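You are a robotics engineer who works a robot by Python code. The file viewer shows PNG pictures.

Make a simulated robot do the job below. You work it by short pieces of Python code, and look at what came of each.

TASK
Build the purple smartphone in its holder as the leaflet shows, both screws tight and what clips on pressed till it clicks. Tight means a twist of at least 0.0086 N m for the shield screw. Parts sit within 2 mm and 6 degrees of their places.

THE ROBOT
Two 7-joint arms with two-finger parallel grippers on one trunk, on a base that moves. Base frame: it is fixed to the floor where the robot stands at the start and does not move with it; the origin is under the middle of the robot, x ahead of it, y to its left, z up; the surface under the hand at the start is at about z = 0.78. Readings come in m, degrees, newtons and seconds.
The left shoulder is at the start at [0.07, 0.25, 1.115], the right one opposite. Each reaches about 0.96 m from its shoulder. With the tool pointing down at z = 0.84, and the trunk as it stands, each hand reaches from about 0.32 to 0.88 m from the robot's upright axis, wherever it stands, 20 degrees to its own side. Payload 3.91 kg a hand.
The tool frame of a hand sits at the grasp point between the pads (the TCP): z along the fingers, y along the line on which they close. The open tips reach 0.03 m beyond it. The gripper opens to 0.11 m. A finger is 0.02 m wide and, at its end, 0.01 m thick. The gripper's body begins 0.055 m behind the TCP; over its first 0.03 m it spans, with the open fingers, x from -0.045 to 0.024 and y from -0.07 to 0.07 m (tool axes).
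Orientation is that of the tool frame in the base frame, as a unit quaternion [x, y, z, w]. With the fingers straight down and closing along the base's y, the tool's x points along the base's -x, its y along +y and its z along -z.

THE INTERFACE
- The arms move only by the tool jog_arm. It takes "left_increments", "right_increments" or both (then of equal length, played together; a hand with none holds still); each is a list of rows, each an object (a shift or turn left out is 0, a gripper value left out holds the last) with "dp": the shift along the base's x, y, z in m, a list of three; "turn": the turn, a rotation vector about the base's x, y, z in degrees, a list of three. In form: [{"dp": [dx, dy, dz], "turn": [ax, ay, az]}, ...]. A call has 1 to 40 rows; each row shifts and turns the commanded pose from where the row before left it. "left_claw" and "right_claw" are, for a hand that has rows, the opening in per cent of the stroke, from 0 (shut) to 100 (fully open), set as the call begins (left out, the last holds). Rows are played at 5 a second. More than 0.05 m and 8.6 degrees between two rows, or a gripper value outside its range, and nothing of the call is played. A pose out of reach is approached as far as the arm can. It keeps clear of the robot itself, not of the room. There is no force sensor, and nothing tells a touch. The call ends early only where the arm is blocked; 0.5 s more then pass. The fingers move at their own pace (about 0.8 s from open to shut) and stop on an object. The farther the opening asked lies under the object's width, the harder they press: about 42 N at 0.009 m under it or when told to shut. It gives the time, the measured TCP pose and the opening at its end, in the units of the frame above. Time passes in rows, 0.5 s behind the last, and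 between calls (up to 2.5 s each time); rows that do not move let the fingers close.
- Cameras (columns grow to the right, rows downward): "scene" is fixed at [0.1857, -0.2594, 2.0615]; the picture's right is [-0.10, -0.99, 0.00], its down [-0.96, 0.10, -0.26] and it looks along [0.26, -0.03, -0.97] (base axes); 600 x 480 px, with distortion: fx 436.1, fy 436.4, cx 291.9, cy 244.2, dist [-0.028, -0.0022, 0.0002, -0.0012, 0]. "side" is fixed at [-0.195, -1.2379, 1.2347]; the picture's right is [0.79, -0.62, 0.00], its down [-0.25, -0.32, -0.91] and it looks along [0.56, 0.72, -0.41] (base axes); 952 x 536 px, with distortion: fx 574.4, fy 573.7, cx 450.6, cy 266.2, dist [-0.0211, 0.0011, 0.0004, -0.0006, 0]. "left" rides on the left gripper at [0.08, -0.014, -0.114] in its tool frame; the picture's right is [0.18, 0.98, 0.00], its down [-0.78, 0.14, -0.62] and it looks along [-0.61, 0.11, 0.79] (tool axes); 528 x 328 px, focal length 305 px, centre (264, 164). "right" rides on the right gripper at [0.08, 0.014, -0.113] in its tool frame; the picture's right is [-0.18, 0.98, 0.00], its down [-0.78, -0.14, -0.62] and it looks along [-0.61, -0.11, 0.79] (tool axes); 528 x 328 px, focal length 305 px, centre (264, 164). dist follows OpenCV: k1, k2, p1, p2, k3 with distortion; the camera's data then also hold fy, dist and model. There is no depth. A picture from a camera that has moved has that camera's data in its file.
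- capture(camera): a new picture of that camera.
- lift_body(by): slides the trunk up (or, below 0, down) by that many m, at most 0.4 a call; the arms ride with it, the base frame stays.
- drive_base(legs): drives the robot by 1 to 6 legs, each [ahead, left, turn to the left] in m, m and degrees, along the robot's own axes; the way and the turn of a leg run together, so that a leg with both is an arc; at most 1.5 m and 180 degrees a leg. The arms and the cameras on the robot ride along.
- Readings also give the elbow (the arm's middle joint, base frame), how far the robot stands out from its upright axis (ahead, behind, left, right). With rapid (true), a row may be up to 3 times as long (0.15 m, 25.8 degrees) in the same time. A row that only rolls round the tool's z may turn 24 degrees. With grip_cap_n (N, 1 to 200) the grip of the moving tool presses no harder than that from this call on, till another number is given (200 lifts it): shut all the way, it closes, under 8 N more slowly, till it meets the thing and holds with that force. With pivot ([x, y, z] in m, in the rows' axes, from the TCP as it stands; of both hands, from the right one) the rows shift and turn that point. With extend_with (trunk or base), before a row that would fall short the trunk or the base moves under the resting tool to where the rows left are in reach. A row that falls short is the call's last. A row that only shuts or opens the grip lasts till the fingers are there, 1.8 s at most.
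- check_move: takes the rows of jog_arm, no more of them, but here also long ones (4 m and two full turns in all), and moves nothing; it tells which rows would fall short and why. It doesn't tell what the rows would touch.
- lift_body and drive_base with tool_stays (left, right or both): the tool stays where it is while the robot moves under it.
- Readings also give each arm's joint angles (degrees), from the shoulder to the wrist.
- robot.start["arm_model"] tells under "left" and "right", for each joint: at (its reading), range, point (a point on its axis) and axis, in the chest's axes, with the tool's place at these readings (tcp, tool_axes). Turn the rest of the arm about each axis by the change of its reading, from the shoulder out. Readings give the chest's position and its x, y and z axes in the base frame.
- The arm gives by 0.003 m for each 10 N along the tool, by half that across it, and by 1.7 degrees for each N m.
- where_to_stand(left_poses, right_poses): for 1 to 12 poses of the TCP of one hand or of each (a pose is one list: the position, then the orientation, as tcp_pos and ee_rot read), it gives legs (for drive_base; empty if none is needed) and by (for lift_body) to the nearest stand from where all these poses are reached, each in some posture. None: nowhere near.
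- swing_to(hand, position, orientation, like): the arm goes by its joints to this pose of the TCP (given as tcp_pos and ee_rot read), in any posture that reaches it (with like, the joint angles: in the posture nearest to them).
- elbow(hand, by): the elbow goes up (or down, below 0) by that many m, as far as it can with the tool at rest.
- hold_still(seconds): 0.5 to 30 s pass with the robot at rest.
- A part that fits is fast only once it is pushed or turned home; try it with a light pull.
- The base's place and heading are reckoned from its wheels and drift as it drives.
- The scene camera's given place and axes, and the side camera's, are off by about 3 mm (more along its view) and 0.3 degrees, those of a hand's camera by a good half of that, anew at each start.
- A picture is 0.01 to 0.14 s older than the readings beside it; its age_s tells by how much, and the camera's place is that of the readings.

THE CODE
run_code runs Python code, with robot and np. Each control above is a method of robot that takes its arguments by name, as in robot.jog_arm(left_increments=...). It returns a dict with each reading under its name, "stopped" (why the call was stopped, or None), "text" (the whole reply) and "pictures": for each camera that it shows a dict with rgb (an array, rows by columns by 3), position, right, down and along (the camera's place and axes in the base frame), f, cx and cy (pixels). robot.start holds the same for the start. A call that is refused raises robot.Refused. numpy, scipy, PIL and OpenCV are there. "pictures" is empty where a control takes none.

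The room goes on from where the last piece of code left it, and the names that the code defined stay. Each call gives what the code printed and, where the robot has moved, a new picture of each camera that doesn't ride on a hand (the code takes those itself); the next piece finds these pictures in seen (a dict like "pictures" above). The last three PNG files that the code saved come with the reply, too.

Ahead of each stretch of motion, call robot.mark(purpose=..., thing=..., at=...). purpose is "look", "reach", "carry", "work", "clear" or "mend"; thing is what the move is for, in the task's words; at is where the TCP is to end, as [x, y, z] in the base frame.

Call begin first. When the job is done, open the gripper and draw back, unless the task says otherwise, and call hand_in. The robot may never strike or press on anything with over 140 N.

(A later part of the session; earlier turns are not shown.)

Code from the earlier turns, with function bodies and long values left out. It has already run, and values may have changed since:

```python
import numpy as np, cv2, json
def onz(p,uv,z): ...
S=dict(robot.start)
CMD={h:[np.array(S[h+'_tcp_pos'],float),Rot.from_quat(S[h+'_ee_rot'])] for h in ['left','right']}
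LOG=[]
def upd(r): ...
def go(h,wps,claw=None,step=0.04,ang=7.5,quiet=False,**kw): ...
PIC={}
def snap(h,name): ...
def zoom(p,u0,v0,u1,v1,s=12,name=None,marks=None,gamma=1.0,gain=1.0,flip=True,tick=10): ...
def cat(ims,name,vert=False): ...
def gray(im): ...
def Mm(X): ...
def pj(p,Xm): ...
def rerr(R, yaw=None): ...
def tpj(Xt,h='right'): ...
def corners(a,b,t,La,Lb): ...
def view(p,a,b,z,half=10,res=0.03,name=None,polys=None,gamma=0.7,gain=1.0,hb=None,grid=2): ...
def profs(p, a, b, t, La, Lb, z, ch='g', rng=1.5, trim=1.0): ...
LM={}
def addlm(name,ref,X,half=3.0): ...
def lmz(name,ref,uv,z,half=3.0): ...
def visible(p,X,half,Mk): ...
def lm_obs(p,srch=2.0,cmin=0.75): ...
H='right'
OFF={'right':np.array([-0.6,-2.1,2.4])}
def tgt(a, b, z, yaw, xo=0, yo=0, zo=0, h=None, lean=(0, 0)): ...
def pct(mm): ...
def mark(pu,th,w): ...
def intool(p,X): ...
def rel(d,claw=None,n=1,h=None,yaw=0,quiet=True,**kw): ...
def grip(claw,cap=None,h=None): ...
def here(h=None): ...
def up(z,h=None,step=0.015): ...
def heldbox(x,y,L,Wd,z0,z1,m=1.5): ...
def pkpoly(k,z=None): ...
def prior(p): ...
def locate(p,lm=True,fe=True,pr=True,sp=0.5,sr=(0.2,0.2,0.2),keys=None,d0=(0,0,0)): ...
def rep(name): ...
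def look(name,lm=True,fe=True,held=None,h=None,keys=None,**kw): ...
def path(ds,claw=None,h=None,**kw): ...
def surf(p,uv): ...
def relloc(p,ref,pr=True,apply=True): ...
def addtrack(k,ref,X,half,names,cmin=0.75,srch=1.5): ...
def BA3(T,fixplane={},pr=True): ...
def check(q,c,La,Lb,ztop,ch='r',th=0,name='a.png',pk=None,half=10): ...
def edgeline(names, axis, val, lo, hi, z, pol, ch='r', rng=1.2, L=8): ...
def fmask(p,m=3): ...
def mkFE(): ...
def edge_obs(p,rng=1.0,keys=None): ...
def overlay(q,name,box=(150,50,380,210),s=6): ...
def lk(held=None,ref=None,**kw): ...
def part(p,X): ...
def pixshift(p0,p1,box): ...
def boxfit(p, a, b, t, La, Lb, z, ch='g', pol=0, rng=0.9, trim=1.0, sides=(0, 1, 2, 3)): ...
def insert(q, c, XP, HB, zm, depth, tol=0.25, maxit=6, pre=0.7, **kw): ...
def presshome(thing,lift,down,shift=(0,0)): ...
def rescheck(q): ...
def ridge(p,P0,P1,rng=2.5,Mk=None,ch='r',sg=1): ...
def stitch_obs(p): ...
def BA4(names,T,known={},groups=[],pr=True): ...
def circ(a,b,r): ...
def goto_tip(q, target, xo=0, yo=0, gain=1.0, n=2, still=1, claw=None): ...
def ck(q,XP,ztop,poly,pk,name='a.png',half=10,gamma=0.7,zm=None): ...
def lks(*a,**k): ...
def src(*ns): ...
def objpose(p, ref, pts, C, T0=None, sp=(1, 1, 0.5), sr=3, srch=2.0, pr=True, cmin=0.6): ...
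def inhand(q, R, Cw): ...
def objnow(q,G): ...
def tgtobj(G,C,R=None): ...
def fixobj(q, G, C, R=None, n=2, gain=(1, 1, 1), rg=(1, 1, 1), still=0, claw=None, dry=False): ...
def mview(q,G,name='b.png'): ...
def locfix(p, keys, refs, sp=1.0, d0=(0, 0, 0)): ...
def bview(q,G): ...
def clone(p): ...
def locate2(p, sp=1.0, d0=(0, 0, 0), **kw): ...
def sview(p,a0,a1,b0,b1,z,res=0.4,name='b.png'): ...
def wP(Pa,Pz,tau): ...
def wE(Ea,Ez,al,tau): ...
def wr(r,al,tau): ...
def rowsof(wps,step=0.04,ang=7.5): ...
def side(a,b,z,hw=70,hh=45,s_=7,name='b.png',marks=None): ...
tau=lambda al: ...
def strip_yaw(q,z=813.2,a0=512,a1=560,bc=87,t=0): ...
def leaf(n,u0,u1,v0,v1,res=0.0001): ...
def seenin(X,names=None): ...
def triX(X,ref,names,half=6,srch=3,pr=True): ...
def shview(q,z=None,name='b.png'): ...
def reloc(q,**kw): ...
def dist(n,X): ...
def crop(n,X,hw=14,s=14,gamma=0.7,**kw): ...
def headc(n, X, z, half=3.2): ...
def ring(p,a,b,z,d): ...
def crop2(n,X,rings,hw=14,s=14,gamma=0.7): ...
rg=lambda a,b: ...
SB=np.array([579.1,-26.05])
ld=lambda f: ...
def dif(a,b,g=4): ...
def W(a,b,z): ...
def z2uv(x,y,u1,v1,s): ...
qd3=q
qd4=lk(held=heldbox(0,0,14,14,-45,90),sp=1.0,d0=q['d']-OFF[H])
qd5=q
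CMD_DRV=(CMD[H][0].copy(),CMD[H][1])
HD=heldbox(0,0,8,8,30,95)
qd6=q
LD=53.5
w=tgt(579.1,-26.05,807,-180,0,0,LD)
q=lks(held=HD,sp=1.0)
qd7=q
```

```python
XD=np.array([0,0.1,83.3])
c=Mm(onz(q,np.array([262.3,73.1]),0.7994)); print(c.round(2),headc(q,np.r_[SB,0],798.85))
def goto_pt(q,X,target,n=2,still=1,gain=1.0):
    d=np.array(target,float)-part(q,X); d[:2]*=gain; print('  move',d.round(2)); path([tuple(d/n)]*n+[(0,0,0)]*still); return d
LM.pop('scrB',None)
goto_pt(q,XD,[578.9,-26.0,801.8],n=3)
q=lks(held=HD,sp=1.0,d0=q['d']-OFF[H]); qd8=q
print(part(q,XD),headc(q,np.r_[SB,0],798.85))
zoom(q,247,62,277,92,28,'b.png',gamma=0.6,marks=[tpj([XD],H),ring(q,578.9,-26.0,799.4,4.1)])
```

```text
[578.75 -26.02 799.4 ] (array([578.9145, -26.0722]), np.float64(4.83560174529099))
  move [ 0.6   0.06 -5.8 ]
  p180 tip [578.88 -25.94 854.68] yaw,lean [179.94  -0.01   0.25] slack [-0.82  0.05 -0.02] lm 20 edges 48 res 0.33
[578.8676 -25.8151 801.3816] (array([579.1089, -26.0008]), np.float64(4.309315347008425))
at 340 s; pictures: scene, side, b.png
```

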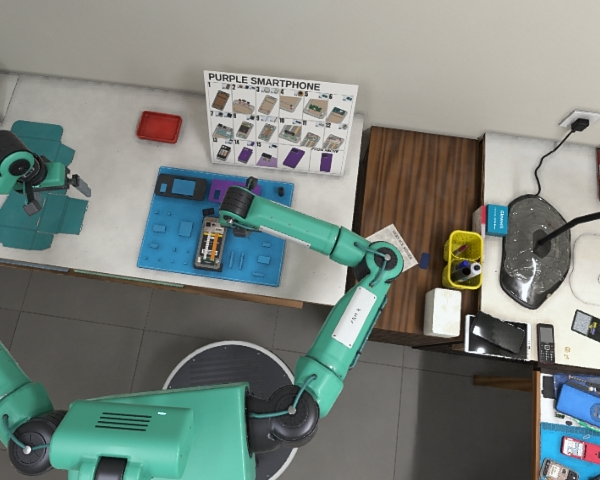

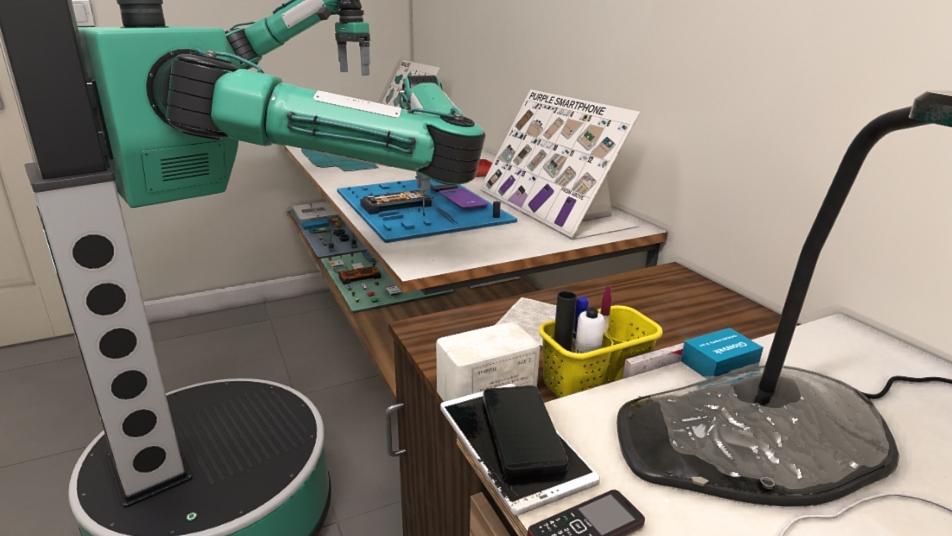

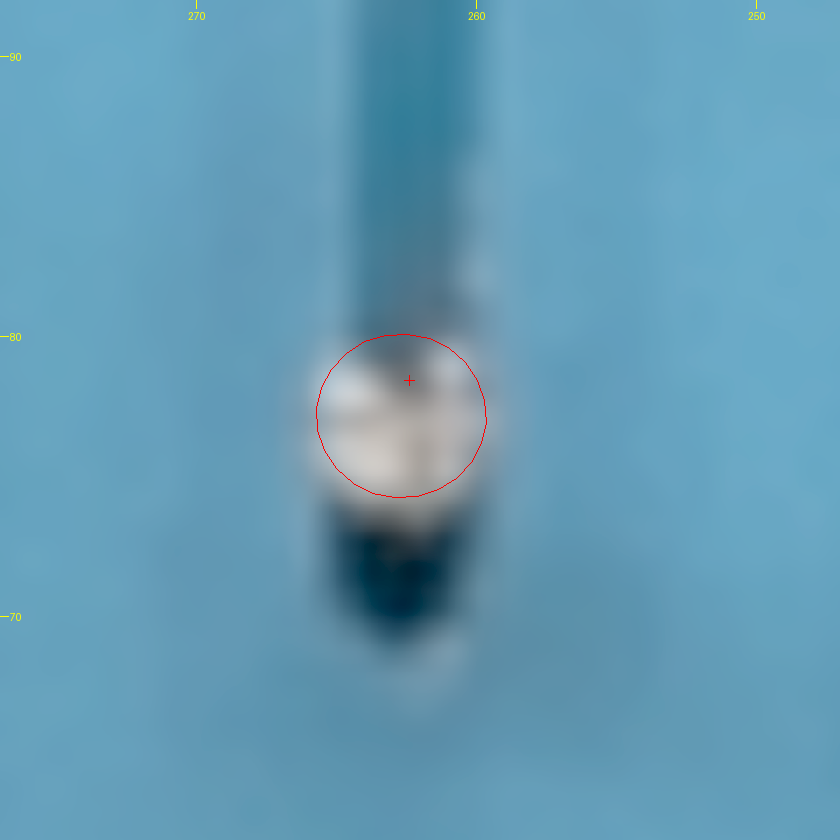

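```python
path([(0.05,-0.1,-1.2),(0,-0.05,-1.1),(0,0,-1.0),(0,0,0)])
q=lks(held=HD,sp=1.0,d0=q['d']-OFF[H]); qd9=q
print(part(q,XD),headc(q,np.r_[SB,0],798.85),pixshift(qd8,q,(252,102,272,150)))
def dz(q,name=None,extra=[]): return zoom(q,247,62,277,92,18,name,gamma=0.6,marks=[tpj([XD],H)]+extra)
cat([dz(qd8),dz(q,None,[ring(q,578.9,-26.0,799.4,4.1)])],'b.png')
```

```text
p181 tip [579.07 -26.52 853.43] yaw,lean [179.95  -0.04   0.2 ] slack [-0.68 -0.38  2.02] lm 20 edges 48 res 0.37
[579.0325 -26.4352 800.126 ] (array([579.4059, -25.758 ]), np.float64(4.097275118579801)) (np.float64(0.0), np.float64(0.0), 1.0)
at 342 s; pictures: scene, side, b.png
```

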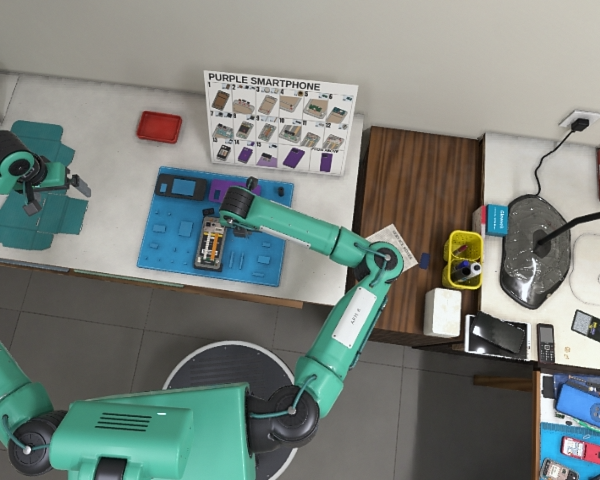

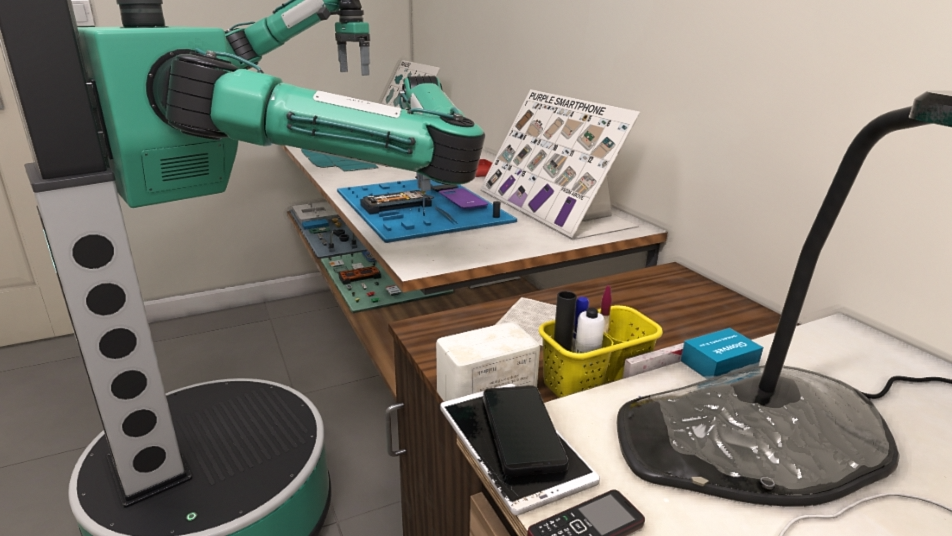

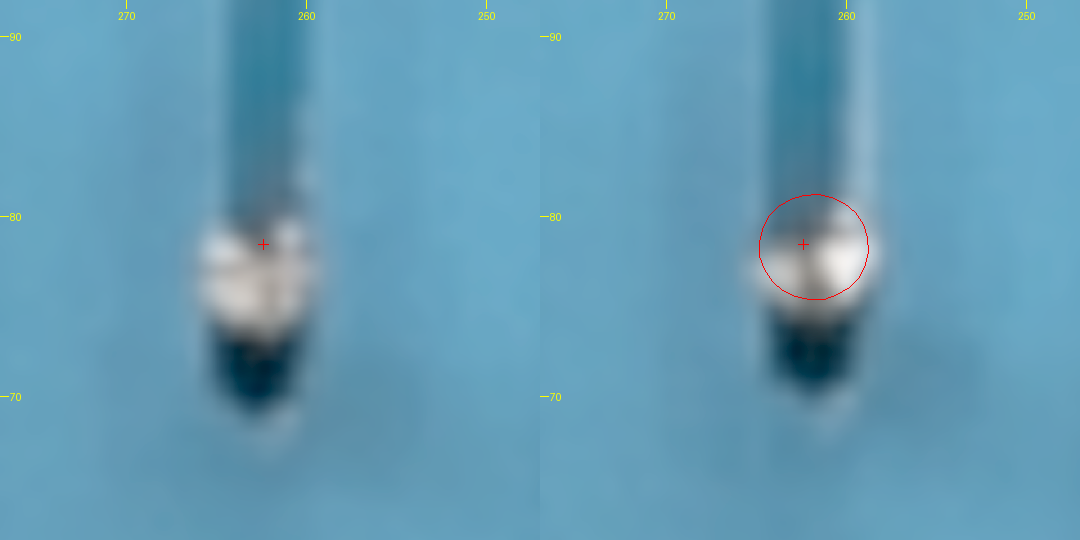

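```python
path([(0,0.3,0.6),(0,0.3,0.4),(0,0,0)])
q=lks(held=HD,sp=1.0,d0=q['d']-OFF[H]-[0,0,1]); qd10=q
print(part(q,XD),headc(q,np.r_[SB,0],798.85),pixshift(qd8,q,(252,102,272,150)))
cat([dz(qd9),dz(q,None,[ring(q,578.9,-26.0,799.4,4.1)])],'b.png')
```

```text
p182 tip [578.97 -25.6  853.38] yaw,lean [179.95  -0.06   0.14] slack [-0.78 -0.06  0.98] lm 20 edges 48 res 0.35
[578.9079 -25.567  800.0794] (array([579.5955, -26.3236]), np.float64(3.8451910502908797)) (np.float64(0.0), np.float64(0.0), 1.0)
at 343 s; pictures: scene, side, b.png
```

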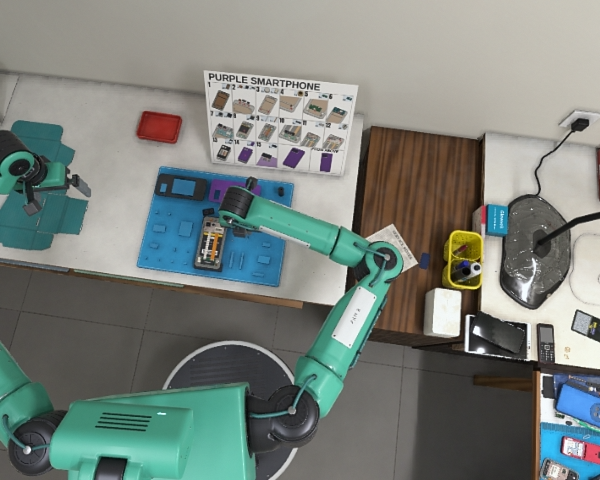

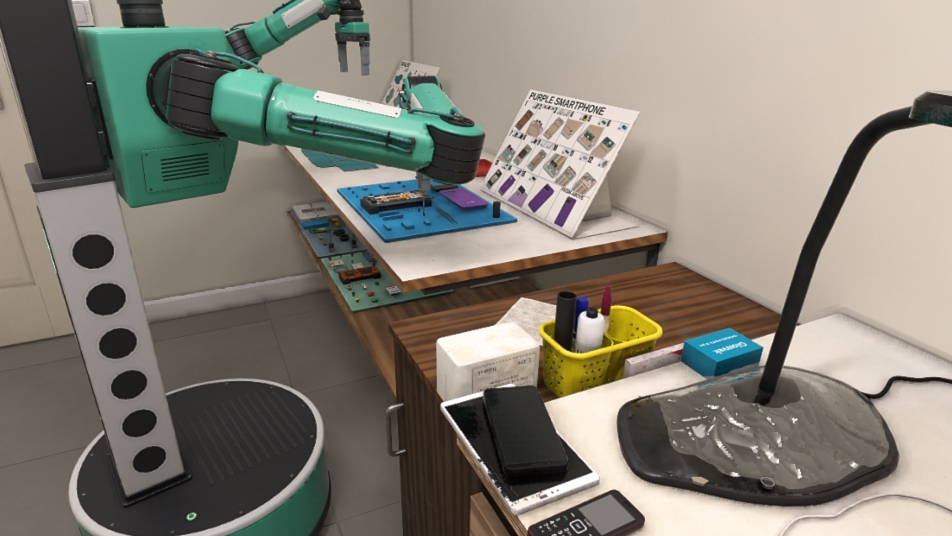

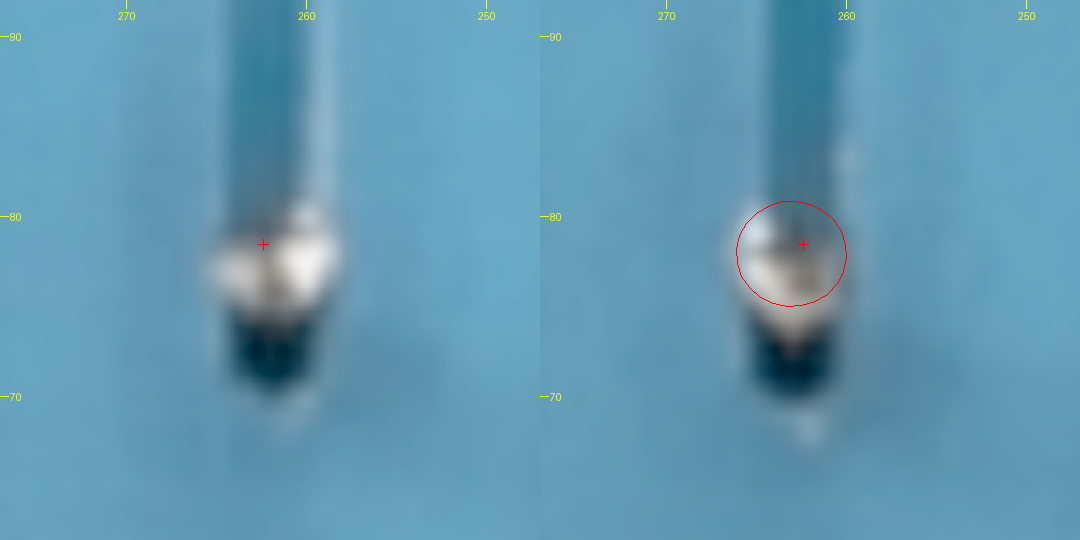

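```python
path([(-0.1,-0.35,0),(0,0,0),(0,0,1.0),(0,0,1.5),(0,0,2.0),(0,0,2.0),(0,0,0)])
q=lks(held=HD,sp=1.0,d0=q['d']-OFF[H]-[0,0,1]); qd11=q
print(part(q,XD),headc(q,np.r_[SB,0],798.85),pixshift(qd8,q,(252,102,272,150)))
cat([dz(qd7),dz(q,None,[ring(q,578.9,-26.0,799.4,4.1)])],'b.png')
```

```text
p183 tip [578.74 -25.69 858.42] yaw,lean [179.97  -0.08   0.25] slack [-0.91  0.2  -0.48] lm 19 edges 49 res 0.34
[578.6708 -25.5637 805.1246] (array([578.8517, -25.9838]), np.float64(4.83889194213713)) (np.float64(0.0), np.float64(0.0), 1.0)
at 345 s; pictures: scene, side, b.png
```

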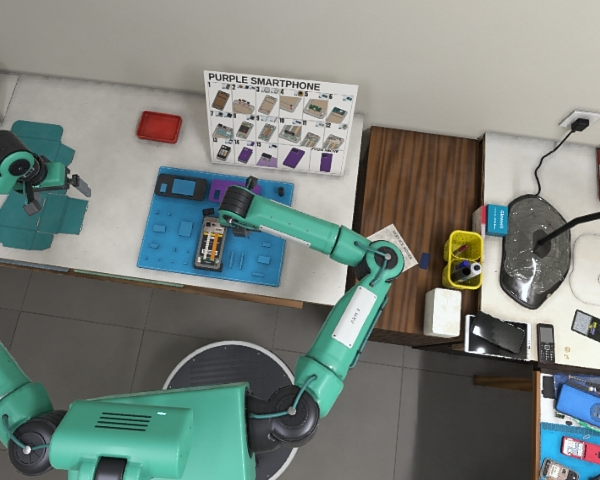

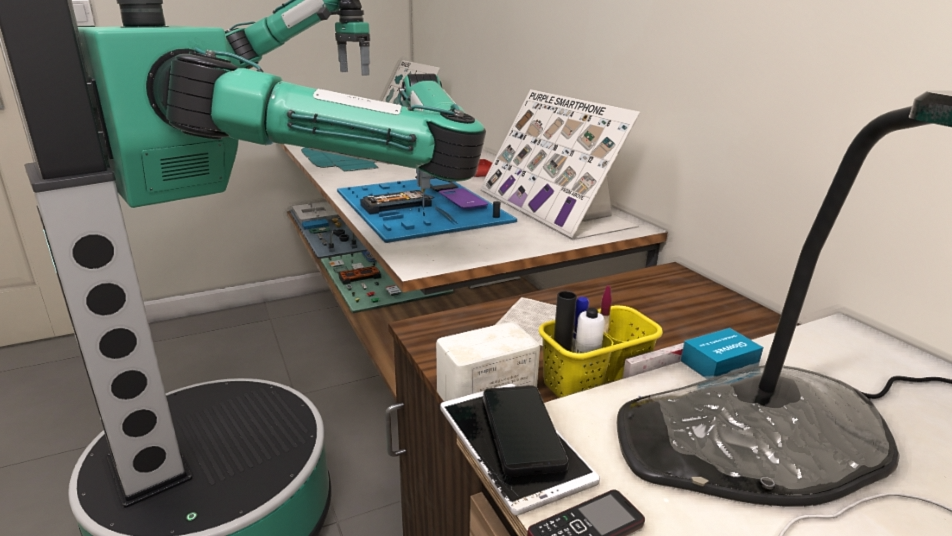

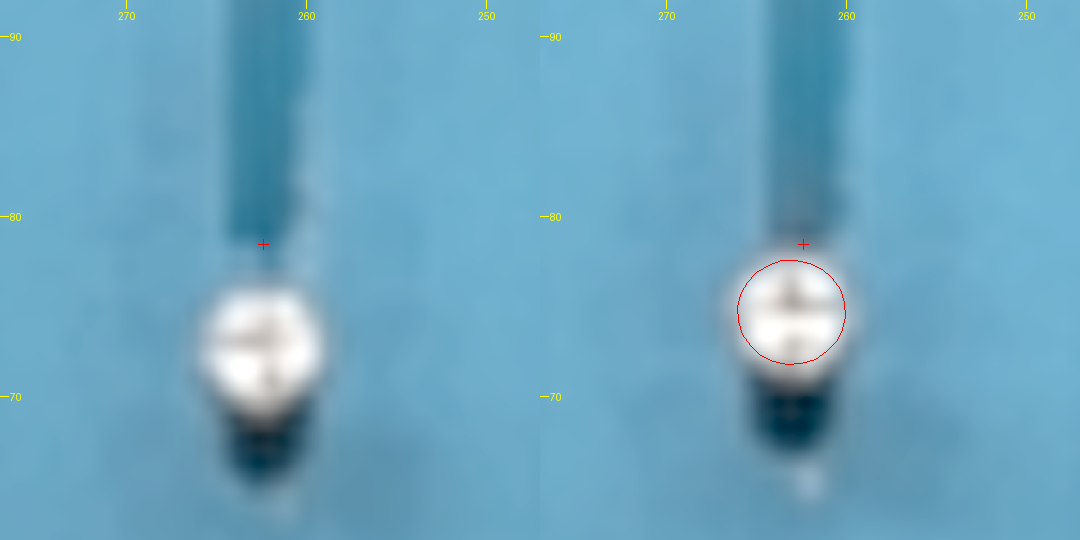

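```python
XD=np.array([-0.25,0.1,83.9])
goto_pt(q,XD,[578.85,-26.0,800.6],n=2)
q=lks(held=HD,sp=1.0,d0=q['d']-OFF[H]); print(part(q,XD)); qd12=q
dz(q,'b.png',[ring(q,578.85,-26.0,799.4,4.1)])
```

```text
move [ 0.43 -0.44 -3.92]
  p184 tip [578.85 -26.32 854.82] yaw,lean [179.95  -0.05   0.28] slack [-1.23  0.01 -0.16] lm 20 edges 49 res 0.4
[578.5564 -26.1614 800.9202]
at 346 s; pictures: scene, side, b.png
```

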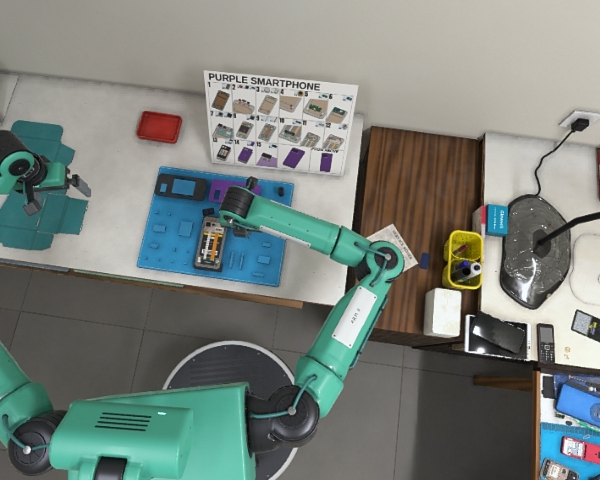

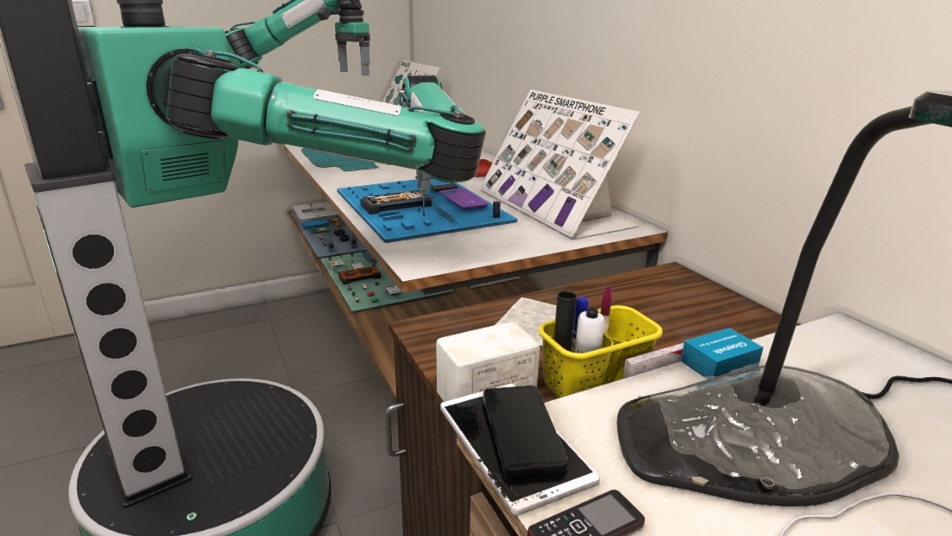

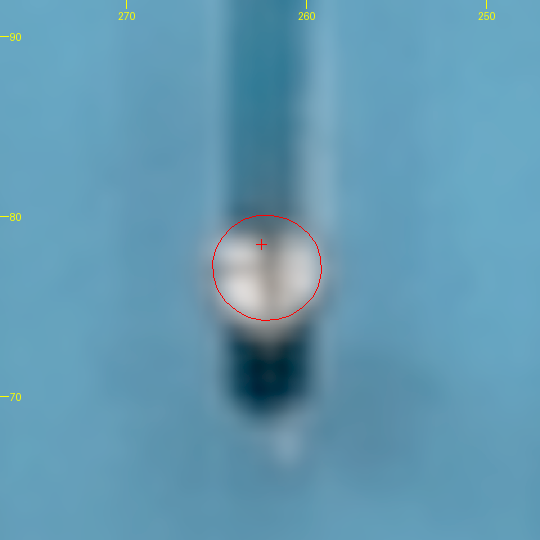

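```python
mark('work','shield screw',tgt(578.85,-26,799,-120,0,0,53.9))
path([(0.25,0.15,-1.3),(0.1,0.1,-1.3),(0,0,0)])
qa=lks(held=HD,sp=1.0,d0=q['d']-OFF[H]+[0,0,1]); print(part(qa,XD))
path([(0,0,0,6)]*10+[(0,0,0)])
q=lks(held=HD,sp=1.0,d0=qa['d']-OFF[H]); print(part(q,XD)); qd13=q
cat([dz(p,None,[ring(p,578.85,-26.0,799.4,4.1)]) for p in (qa,q)],'b.png')
```

```text
p185 tip [579.77 -25.82 853.43] yaw,lean [179.94   0.08   0.25] slack [-0.66  0.26  1.06] lm 20 edges 48 res 0.33
[579.5965 -25.6888 799.5337]
  p186 tip [580.51 -26.87 855.11] yaw,lean [-119.97   -0.02   -0.15] slack [ 0.08 -0.79  2.73] lm 9 edges 23 res 0.42
[580.4568 -27.2721 801.2076]
at 350 s; pictures: scene, side, b.png
```

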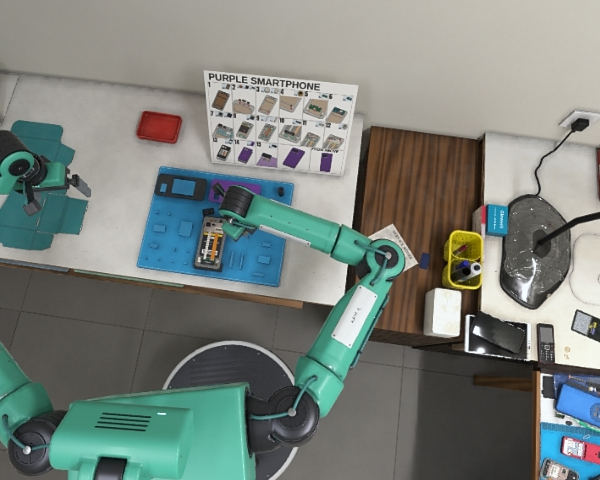

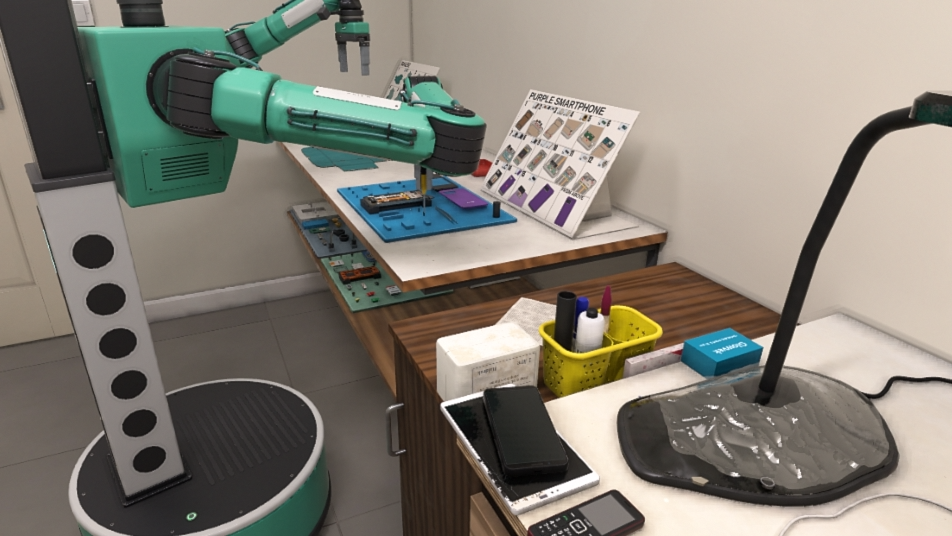

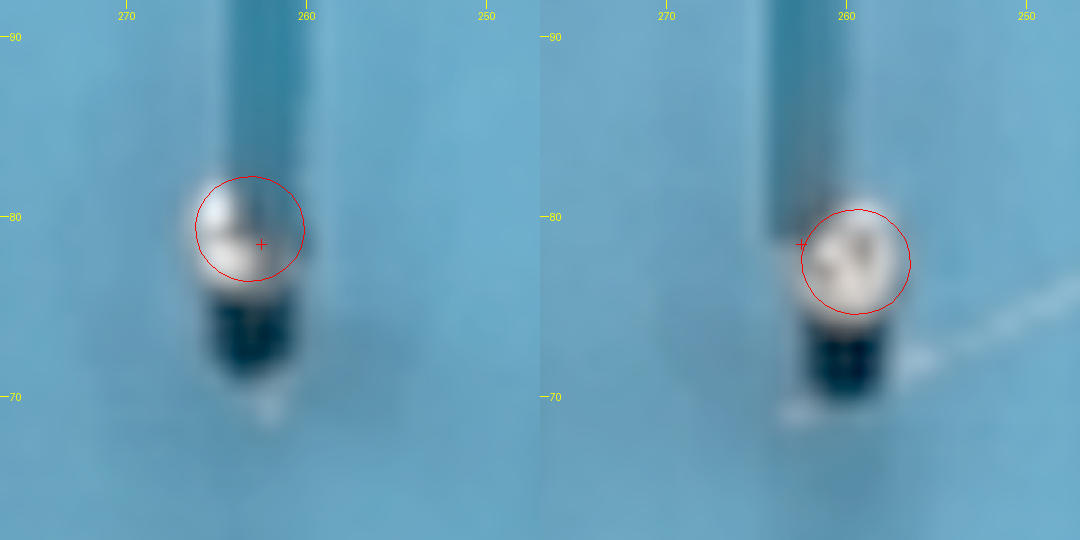

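```python
prev=None
for l in LOG:
    g=round(l[5]*1000,1)
    if g!=prev and g<16 and l[6]<200:
        t_=Mm(l[1]+l[2].apply([0,0,0.03])); print(l[6],t_.round(1),rerr(l[2]).round(0),g)
    prev=g
for l in LOG[-4:]:
    t_=Mm(l[1]+l[2].apply([0,0,0.03])); m_=Mm(l[3]+l[4].apply([0,0,0.03])); print(l[6],t_.round(1),(m_-t_).round(1),rerr(l[4]).round(2))
print(S['text'])
```

```text
3.5 [ 911.2   23.7 1006.7] [ 2. 33.  1.] 11.4
17.1 [ 561.4 -108.2  791.6] [-72.   0.   0.] 14.1
18.6 [ 561.4 -108.2  787.7] [-72.   0.   0.] 8.5
26.6 [608.   93.3 808.2] [-180.    0.   -0.] 14.5
28.1 [607.6  93.3 812.8] [-180.    0.   -0.] 0.0
34.5 [657.    2.9 788.3] [178.  -0.   0.] 13.6
36.3 [608.9  78.1 810.3] [-180.    0.   -0.] 13.5
45.7 [608.6  77.7 805.2] [-180.    0.   -0.] 0.0
49.9 [626.5  21.  794.9] [-101.    0.   -0.] 12.8
51.4 [626.   21.5 789.7] [-101.    0.   -0.] 6.8
57.6 [615.8  63.3 809. ] [-0.  0.  0.] 11.1
59.7 [615.8  63.3 806.5] [-0.  0.  0.] 0.0
62.0 [495.6 207.6 825.9] [ 0. -0. -0.] 14.8
66.9 [472.4 272.3 795.7] [-90.   0.   0.] 9.1
73.4 [489.3  56.2 807.9] [-90.  -0.  -0.] 12.3
75.9 [489.3  56.2 806.1] [-90.  -0.  -0.] 0.0
81.4 [511.3 183.3 796.2] [-68.  -0.  -0.] 13.4
91.0 [485.9  98.7 807. ] [-90.  -0.  -0.] 0.2
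94.9 [514.3 149.  804.4] [-0.  0.  0.] 12.1
98.0 [513.1 148.7 795. ] [-0.  0.  0.] 5.8
100.3 [481.6  52.9 810.2] [ 0. -0. -0.] 6.1
103.7 [480.8  53.1 809.3] [ 0. -0. -0.] 9.2
105.4 [484.3  56.7 806.4] [0. 6. 0.] 0.0
124.3 [480.7  78.9 812.8] [-90.  -9.  -0.] 0.2
141.5 [590.9  87.  813.4] [-90.   0.   0.] 13.8
142.8 [590.4  88.5 810.7] [-90.   0.   0.] 0.1
152.8 [615.2 265.8 798.3] [13. -0. -0.] 12.5
155.4 [593.7  98.3 815.5] [ 0. -0.  0.] 12.4
162.8 [593.3  97.  809.4] [ 0. -0.  0.] 0.1
169.0 [667.5 -89.6 791.1] [-59.  -0.  -0.] 15.9
170.7 [667.5 -89.6 791.1] [-59.  -0.  -0.] 9.0
177.1 [594.3  78.4 809.8] [-90.   0.   0.] 13.0
180.3 [594.5  78.4 809.1] [-90.   0.   0.] 0.0
198.8 [533.3  77.4 807.9] [-90.  -0.  -0.] 12.4
344.5 [579.6 -26.2 857.6] [-0.   1.2  1.4] [179.91  -0.01   0.11]
345.9 [580.1 -26.6 853.7] [0.7 0.9 1.2] [179.91  -0.01   0.11]
347.0 [580.4 -26.4 851.1] [0.6 1.7 3.6] [179.91   0.     0.  ]
349.9 [580.4 -26.4 851.1] [0.4 1.4 3.6] [-120.04   -0.27   -0.21]
clock: 350.4
left_tcp_pos: [0.62, 0.2492, 1.1102]
left_ee_rot: [0.001, 1.0, 0.0, -0.001]
left_finger_gap: 0.1102
left_joint angles: [93.5, 40.0, -66.6, 89.4, 92.6, -115.6, 50.5]
left_elbow: [0.387, 0.4971, 1.1421]
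right_tcp_pos: [0.5583, -0.1627, 0.8847]
right_ee_rot: [0.92, 0.392, -0.003, 0.0]
right_finger_gap: 0.0134
right_joint angles: [76.3, 39.6, -78.3, 106.4, -99.2, 95.7, 19.0]
right_elbow: [0.381, -0.4916, 1.0441]
trunk travel left (down, up): [-0.55, 0.39]
robot x, y, heading: [-0.0026, -0.0034, -0.0]
stands out: [0.677, 0.29, 0.578, 0.565]
chest position: [0.0042, 0.0006, 1.1139]
chest axes: [[1.0, 0.0, -0.004], [0.0, 1.0, -0.0002], [0.004, 0.0002, 1.0]]
at 350 s; pictures: none, as the robot has not moved
```

```python
mark('mend','screwdriver',CMD_DRV)
wA=(CMD_DRV[0]+[0,0,0.045],CMD_DRV[1]); wB=(CMD_DRV[0]+[0,0,0.038],CMD_DRV[1])
go(H,[up(866,step=0.008),tgt(660,-65,838,-152,0,0,LD),tgt(725,-100,842,-180,0,0,LD),wA+(0.012,),wB+(0.004,)],ang=8.4)
q=lks(held=HD,sp=1.0,d0=qd6['d']-OFF[H]); qr1=q
def bore(p):
    g=cv2.GaussianBlur(gray(p['rgb']).astype('f4'),(0,0),0.8); sub=g[66:86,254:270]; j,i=np.unravel_index(sub.argmin(),sub.shape)
    w_=np.clip(np.median(sub)*0.6-g[66+j-4:66+j+5,254+i-4:254+i+5],0,None); J,I_=np.mgrid[-4:5,-4:5]
    return np.array([254+i+(w_*I_).sum()/w_.sum(),66+j+(w_*J).sum()/w_.sum()])
for p in (qd6,q):
    b_=bore(p); X=Mm(onz(p,b_,0.8245)); print(b_.round(2),X.round(2),intool(p,X).round(2),part(p,XD).round(2))
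cat([zoom(p,245,52,280,100,14,gamma=0.6,marks=[tpj([XD],H)]) for p in (qd6,q)],'b.png')
```

```text
right t 353.4 pos [ 0.6896 -0.2771  0.9124] err mm [ 0.9 -0.4  1. ] rot err [ 0.27  0.31 -0.21] gap 0.0134 stopped None
  p187 tip [ 735.91 -104.89  886.75] yaw,lean [-179.92   -0.04   -0.09] slack [ 1.12 -0.74  4.  ] lm 7 edges 10 res 0.38
[261.82  72.34] [ 734.12 -103.99  824.5 ] [-0.88 -0.53 96.56] [ 734.77 -104.6   837.16]
[262.7   76.14] [ 733.85 -104.9   824.5 ] [-2.02 -0.09 92.25] [ 735.63 -105.08  832.85]
at 354 s; pictures: scene, side, b.png
```

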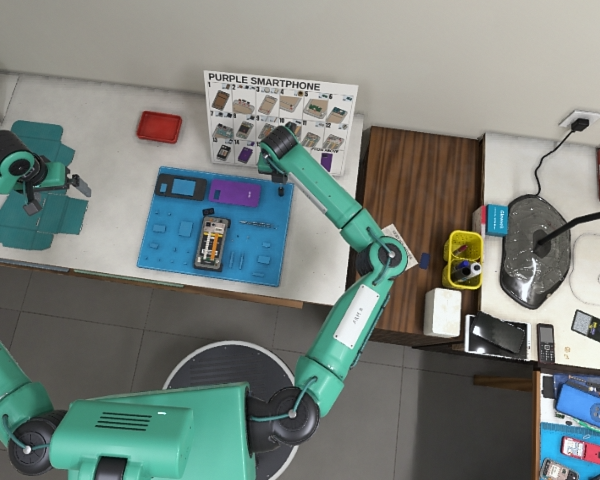

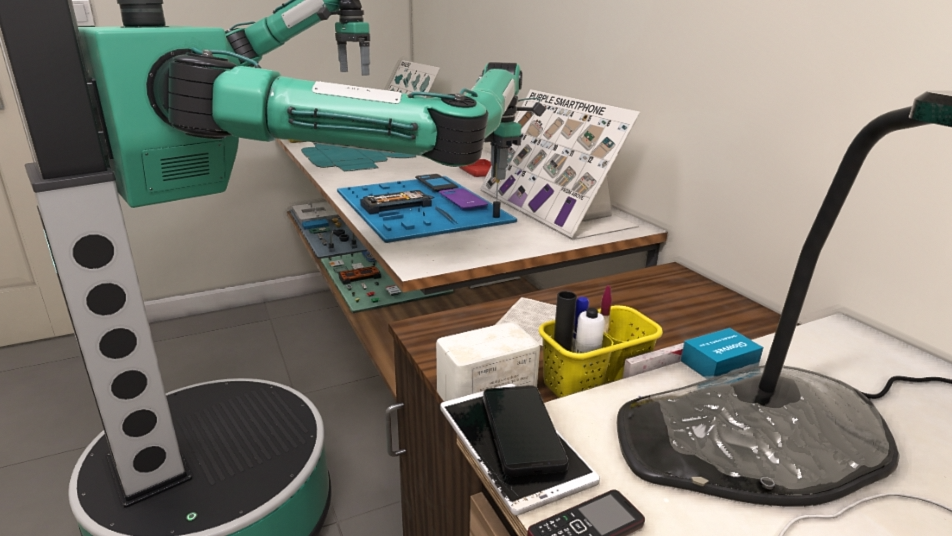

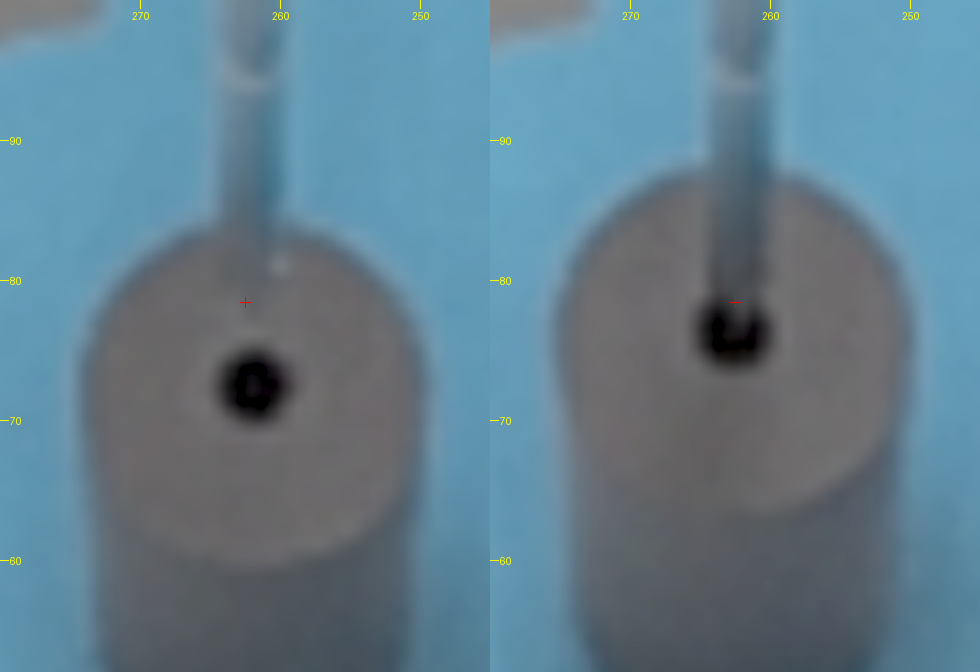

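```python
path([(-0.35,-0.05,-2.0),(-0.3,-0.05,-2.0),(0,0,0)])
upd(robot.hold_still(seconds=0.5)); p=snap(H,'r2'); qr2=p
cat([zoom(p_,245,56,280,100,14,gamma=0.6,marks=[tpj([XD],H)]) for p_ in (qr1,p)],'b.png')
print(pixshift(qr1,p,(248,60,278,72)))
```

```text
(np.float64(0.125), np.float64(0.75), 1.0)
at 355 s; pictures: scene, side, b.png
```

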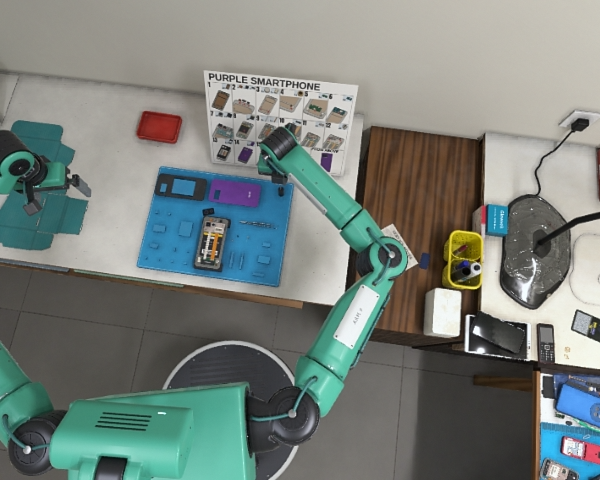

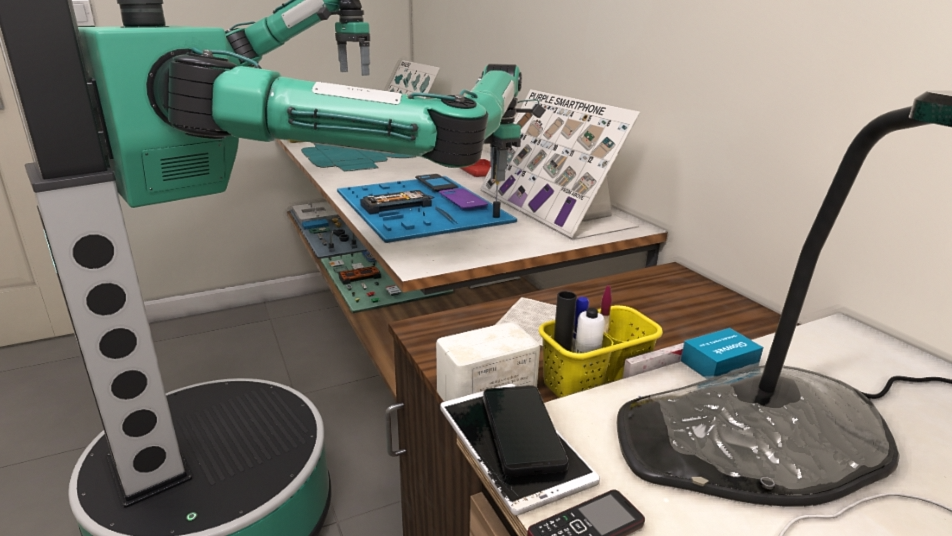

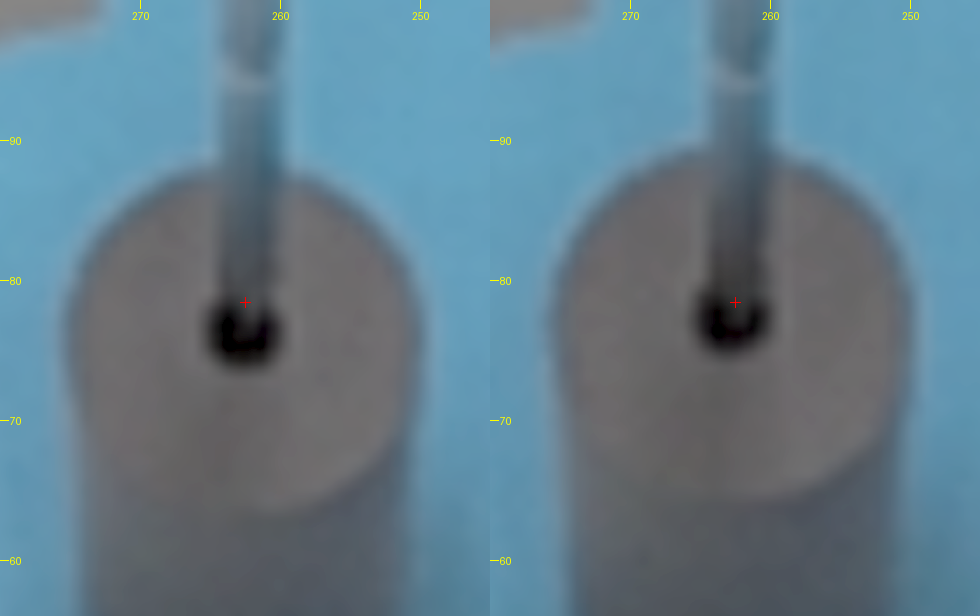

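```python
path([(0.05,-0.15,-1.3),(0.05,-0.1,-1.3),(0,0,-1.4),(0,0,0)])
upd(robot.hold_still(seconds=0.5)); p=snap(H,'r3'); qr3=p
cat([zoom(p_,245,56,280,120,12,gamma=0.6,marks=[tpj([XD],H)]) for p_ in (qr2,p)],'b.png')
print(pixshift(qr2,p,(248,60,278,72)),pixshift(qr2,p,(252,102,272,150)))
for l in LOG[-3:]:
    t_=Mm(l[1]+l[2].apply([0,0,0.03])); m_=Mm(l[3]+l[4].apply([0,0,0.03])); print(l[6],t_.round(1),(m_-t_).round(1))
```

```text
(np.float64(-1.125), np.float64(2.875), 0.99) (np.float64(0.0), np.float64(0.0), 1.0)
353.4 [ 734.8 -104.4  881.4] [ 0.8 -0.1  1. ]
354.6 [ 734.1 -104.5  877.4] [0.7 1.  1.4]
356.1 [ 734.2 -104.8  873.4] [0.4 0.8 0.4]
at 357 s; pictures: scene, side, b.png
```

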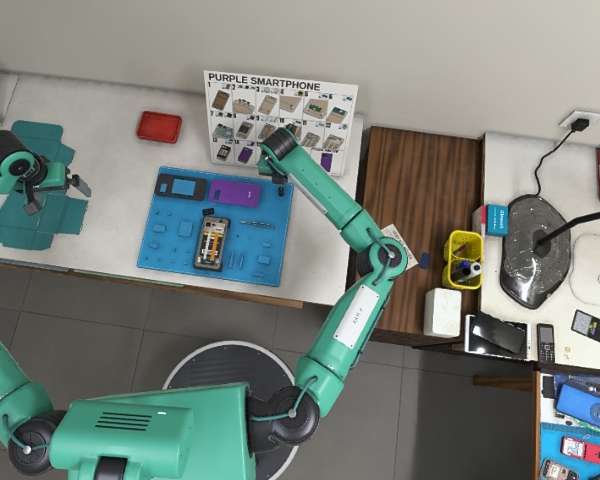

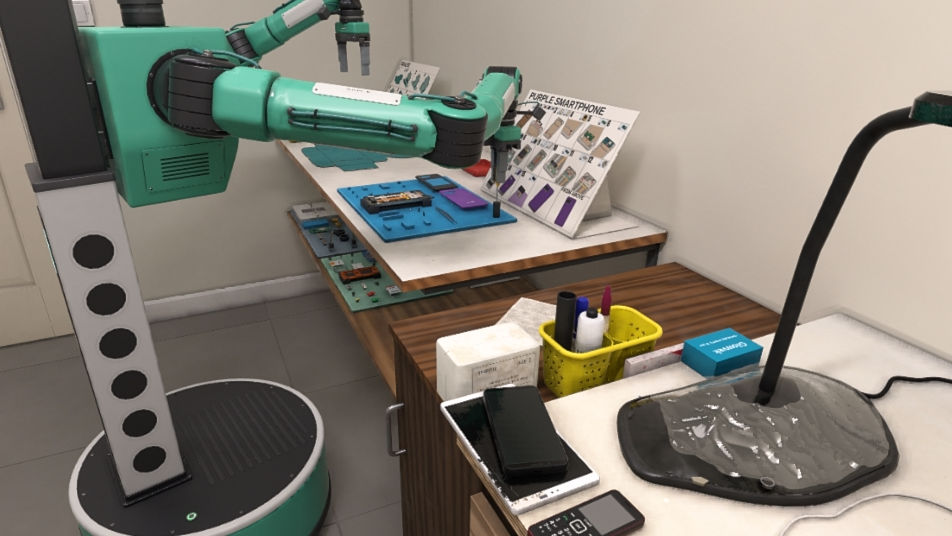

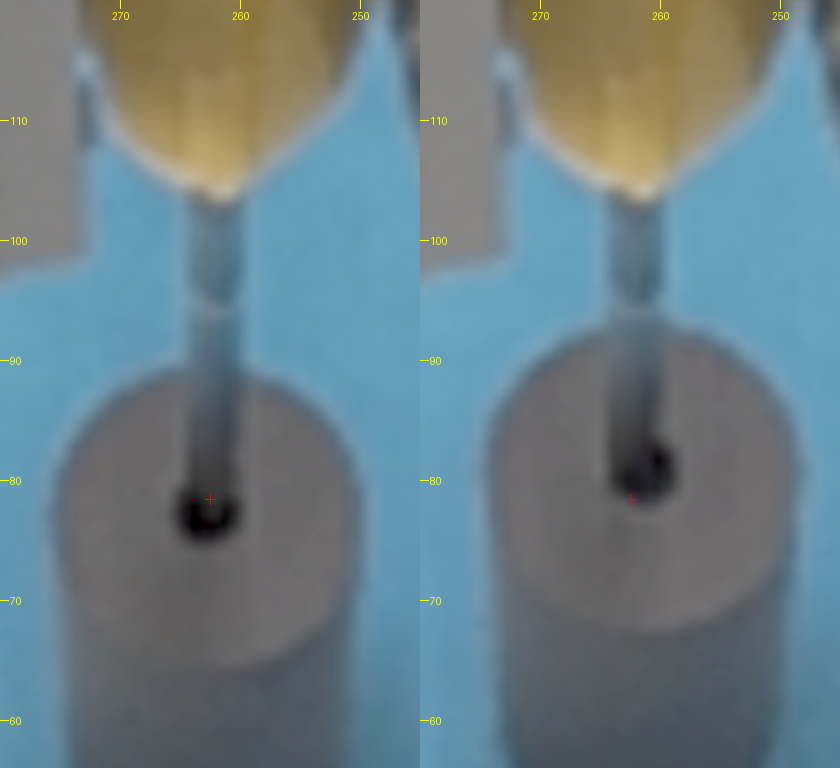

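```python
go(H,[(CMD_DRV[0]+[0,0,0.004],CMD_DRV[1],0.007),(CMD_DRV[0]+[0,0,0.0002],CMD_DRV[1],0.002)])
p=snap(H,'r4'); print(pixshift(qd5,p,(248,62,276,95)),pixshift(qd5,p,(252,102,272,150)))
grip(pct(24),30)
p2=snap(H,'r5')
cat([zoom(p_,230,55,295,215,5,gamma=0.5) for p_ in (qd4,p,p2)],'a.png')
```

```text
right t 358.1 pos [ 0.689  -0.2766  0.8749] err mm [0.3 0.1 1.3] rot err [ 0.27  0.31 -0.21] gap 0.0134 stopped None
(np.float64(-0.5), np.float64(-0.875), 0.99) (np.float64(0.0), np.float64(0.0), 0.99)
 gap 0.0236 t 358.7
at 359 s; pictures: scene, side, a.png
```

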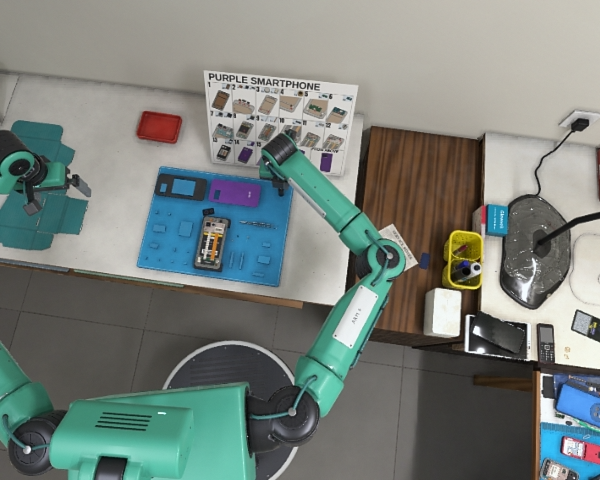

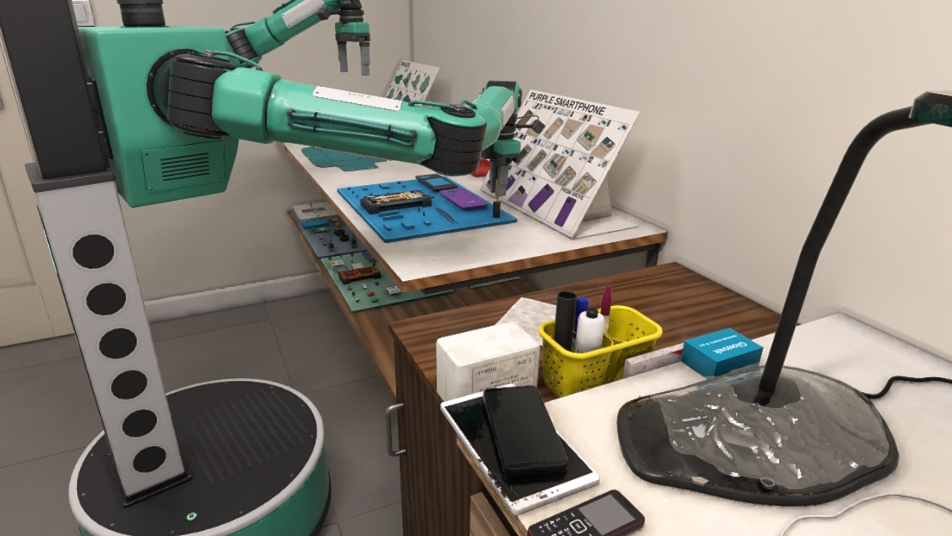

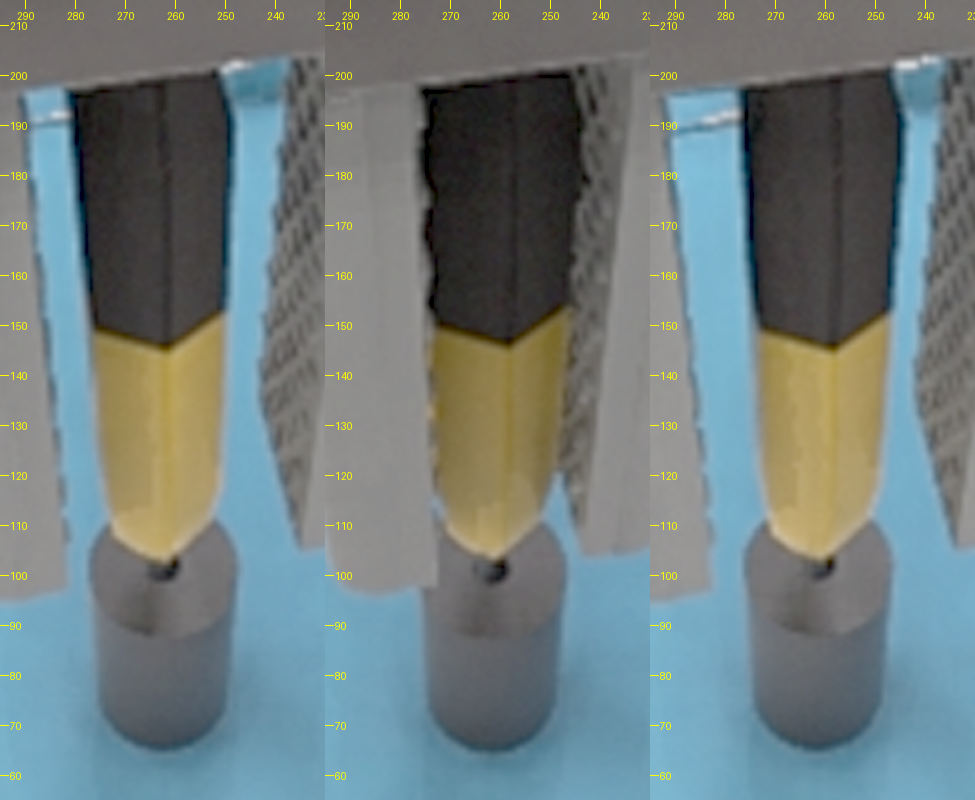

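```python
def screwmodel(C,ax,d=4.1,h=1.3,ds=1.8,L=2.7):
    # outline rings of a screw with its head's centre at C and its shank along ax
    ax=np.array(ax,float)/np.linalg.norm(ax); e1=np.cross(ax,[0.13,0.21,1.0] if abs(ax[2])<0.9 else [1,0,0]); e1/=np.linalg.norm(e1); e2=np.cross(ax,e1); t=np.linspace(0,2*np.pi,25)
    return [np.array(C)+ax*s+r*(np.outer(np.cos(t),e1)+np.outer(np.sin(t),e2)) for s,r in ((-h/2,d/2),(h/2,d/2),(h/2+L,ds/2))]
def lying(a,b,dirn): 
    c,s=np.cos(np.radians(23)),np.sin(np.radians(23)); return np.array([a,b,788.9+2.14]),np.array([c*np.cos(np.radians(dirn)),c*np.sin(np.radians(dirn)),-s])
C_,ax_=lying(563.2,20.5,-66)
ns=['p172','p179','p184','p186']
cat([cat([crop(n,C_,hw=8,s=18,gamma=0.6,marks=[pj(PIC[n],r_) for r_ in screwmodel(C_,ax_)]) for n in ns],'a.png'),cat([crop(n,C_,hw=8,s=18,gamma=0.6) for n in ns],'a.png')],'a.png',vert=True)
```

```text
at 359 s; pictures: a.png
```

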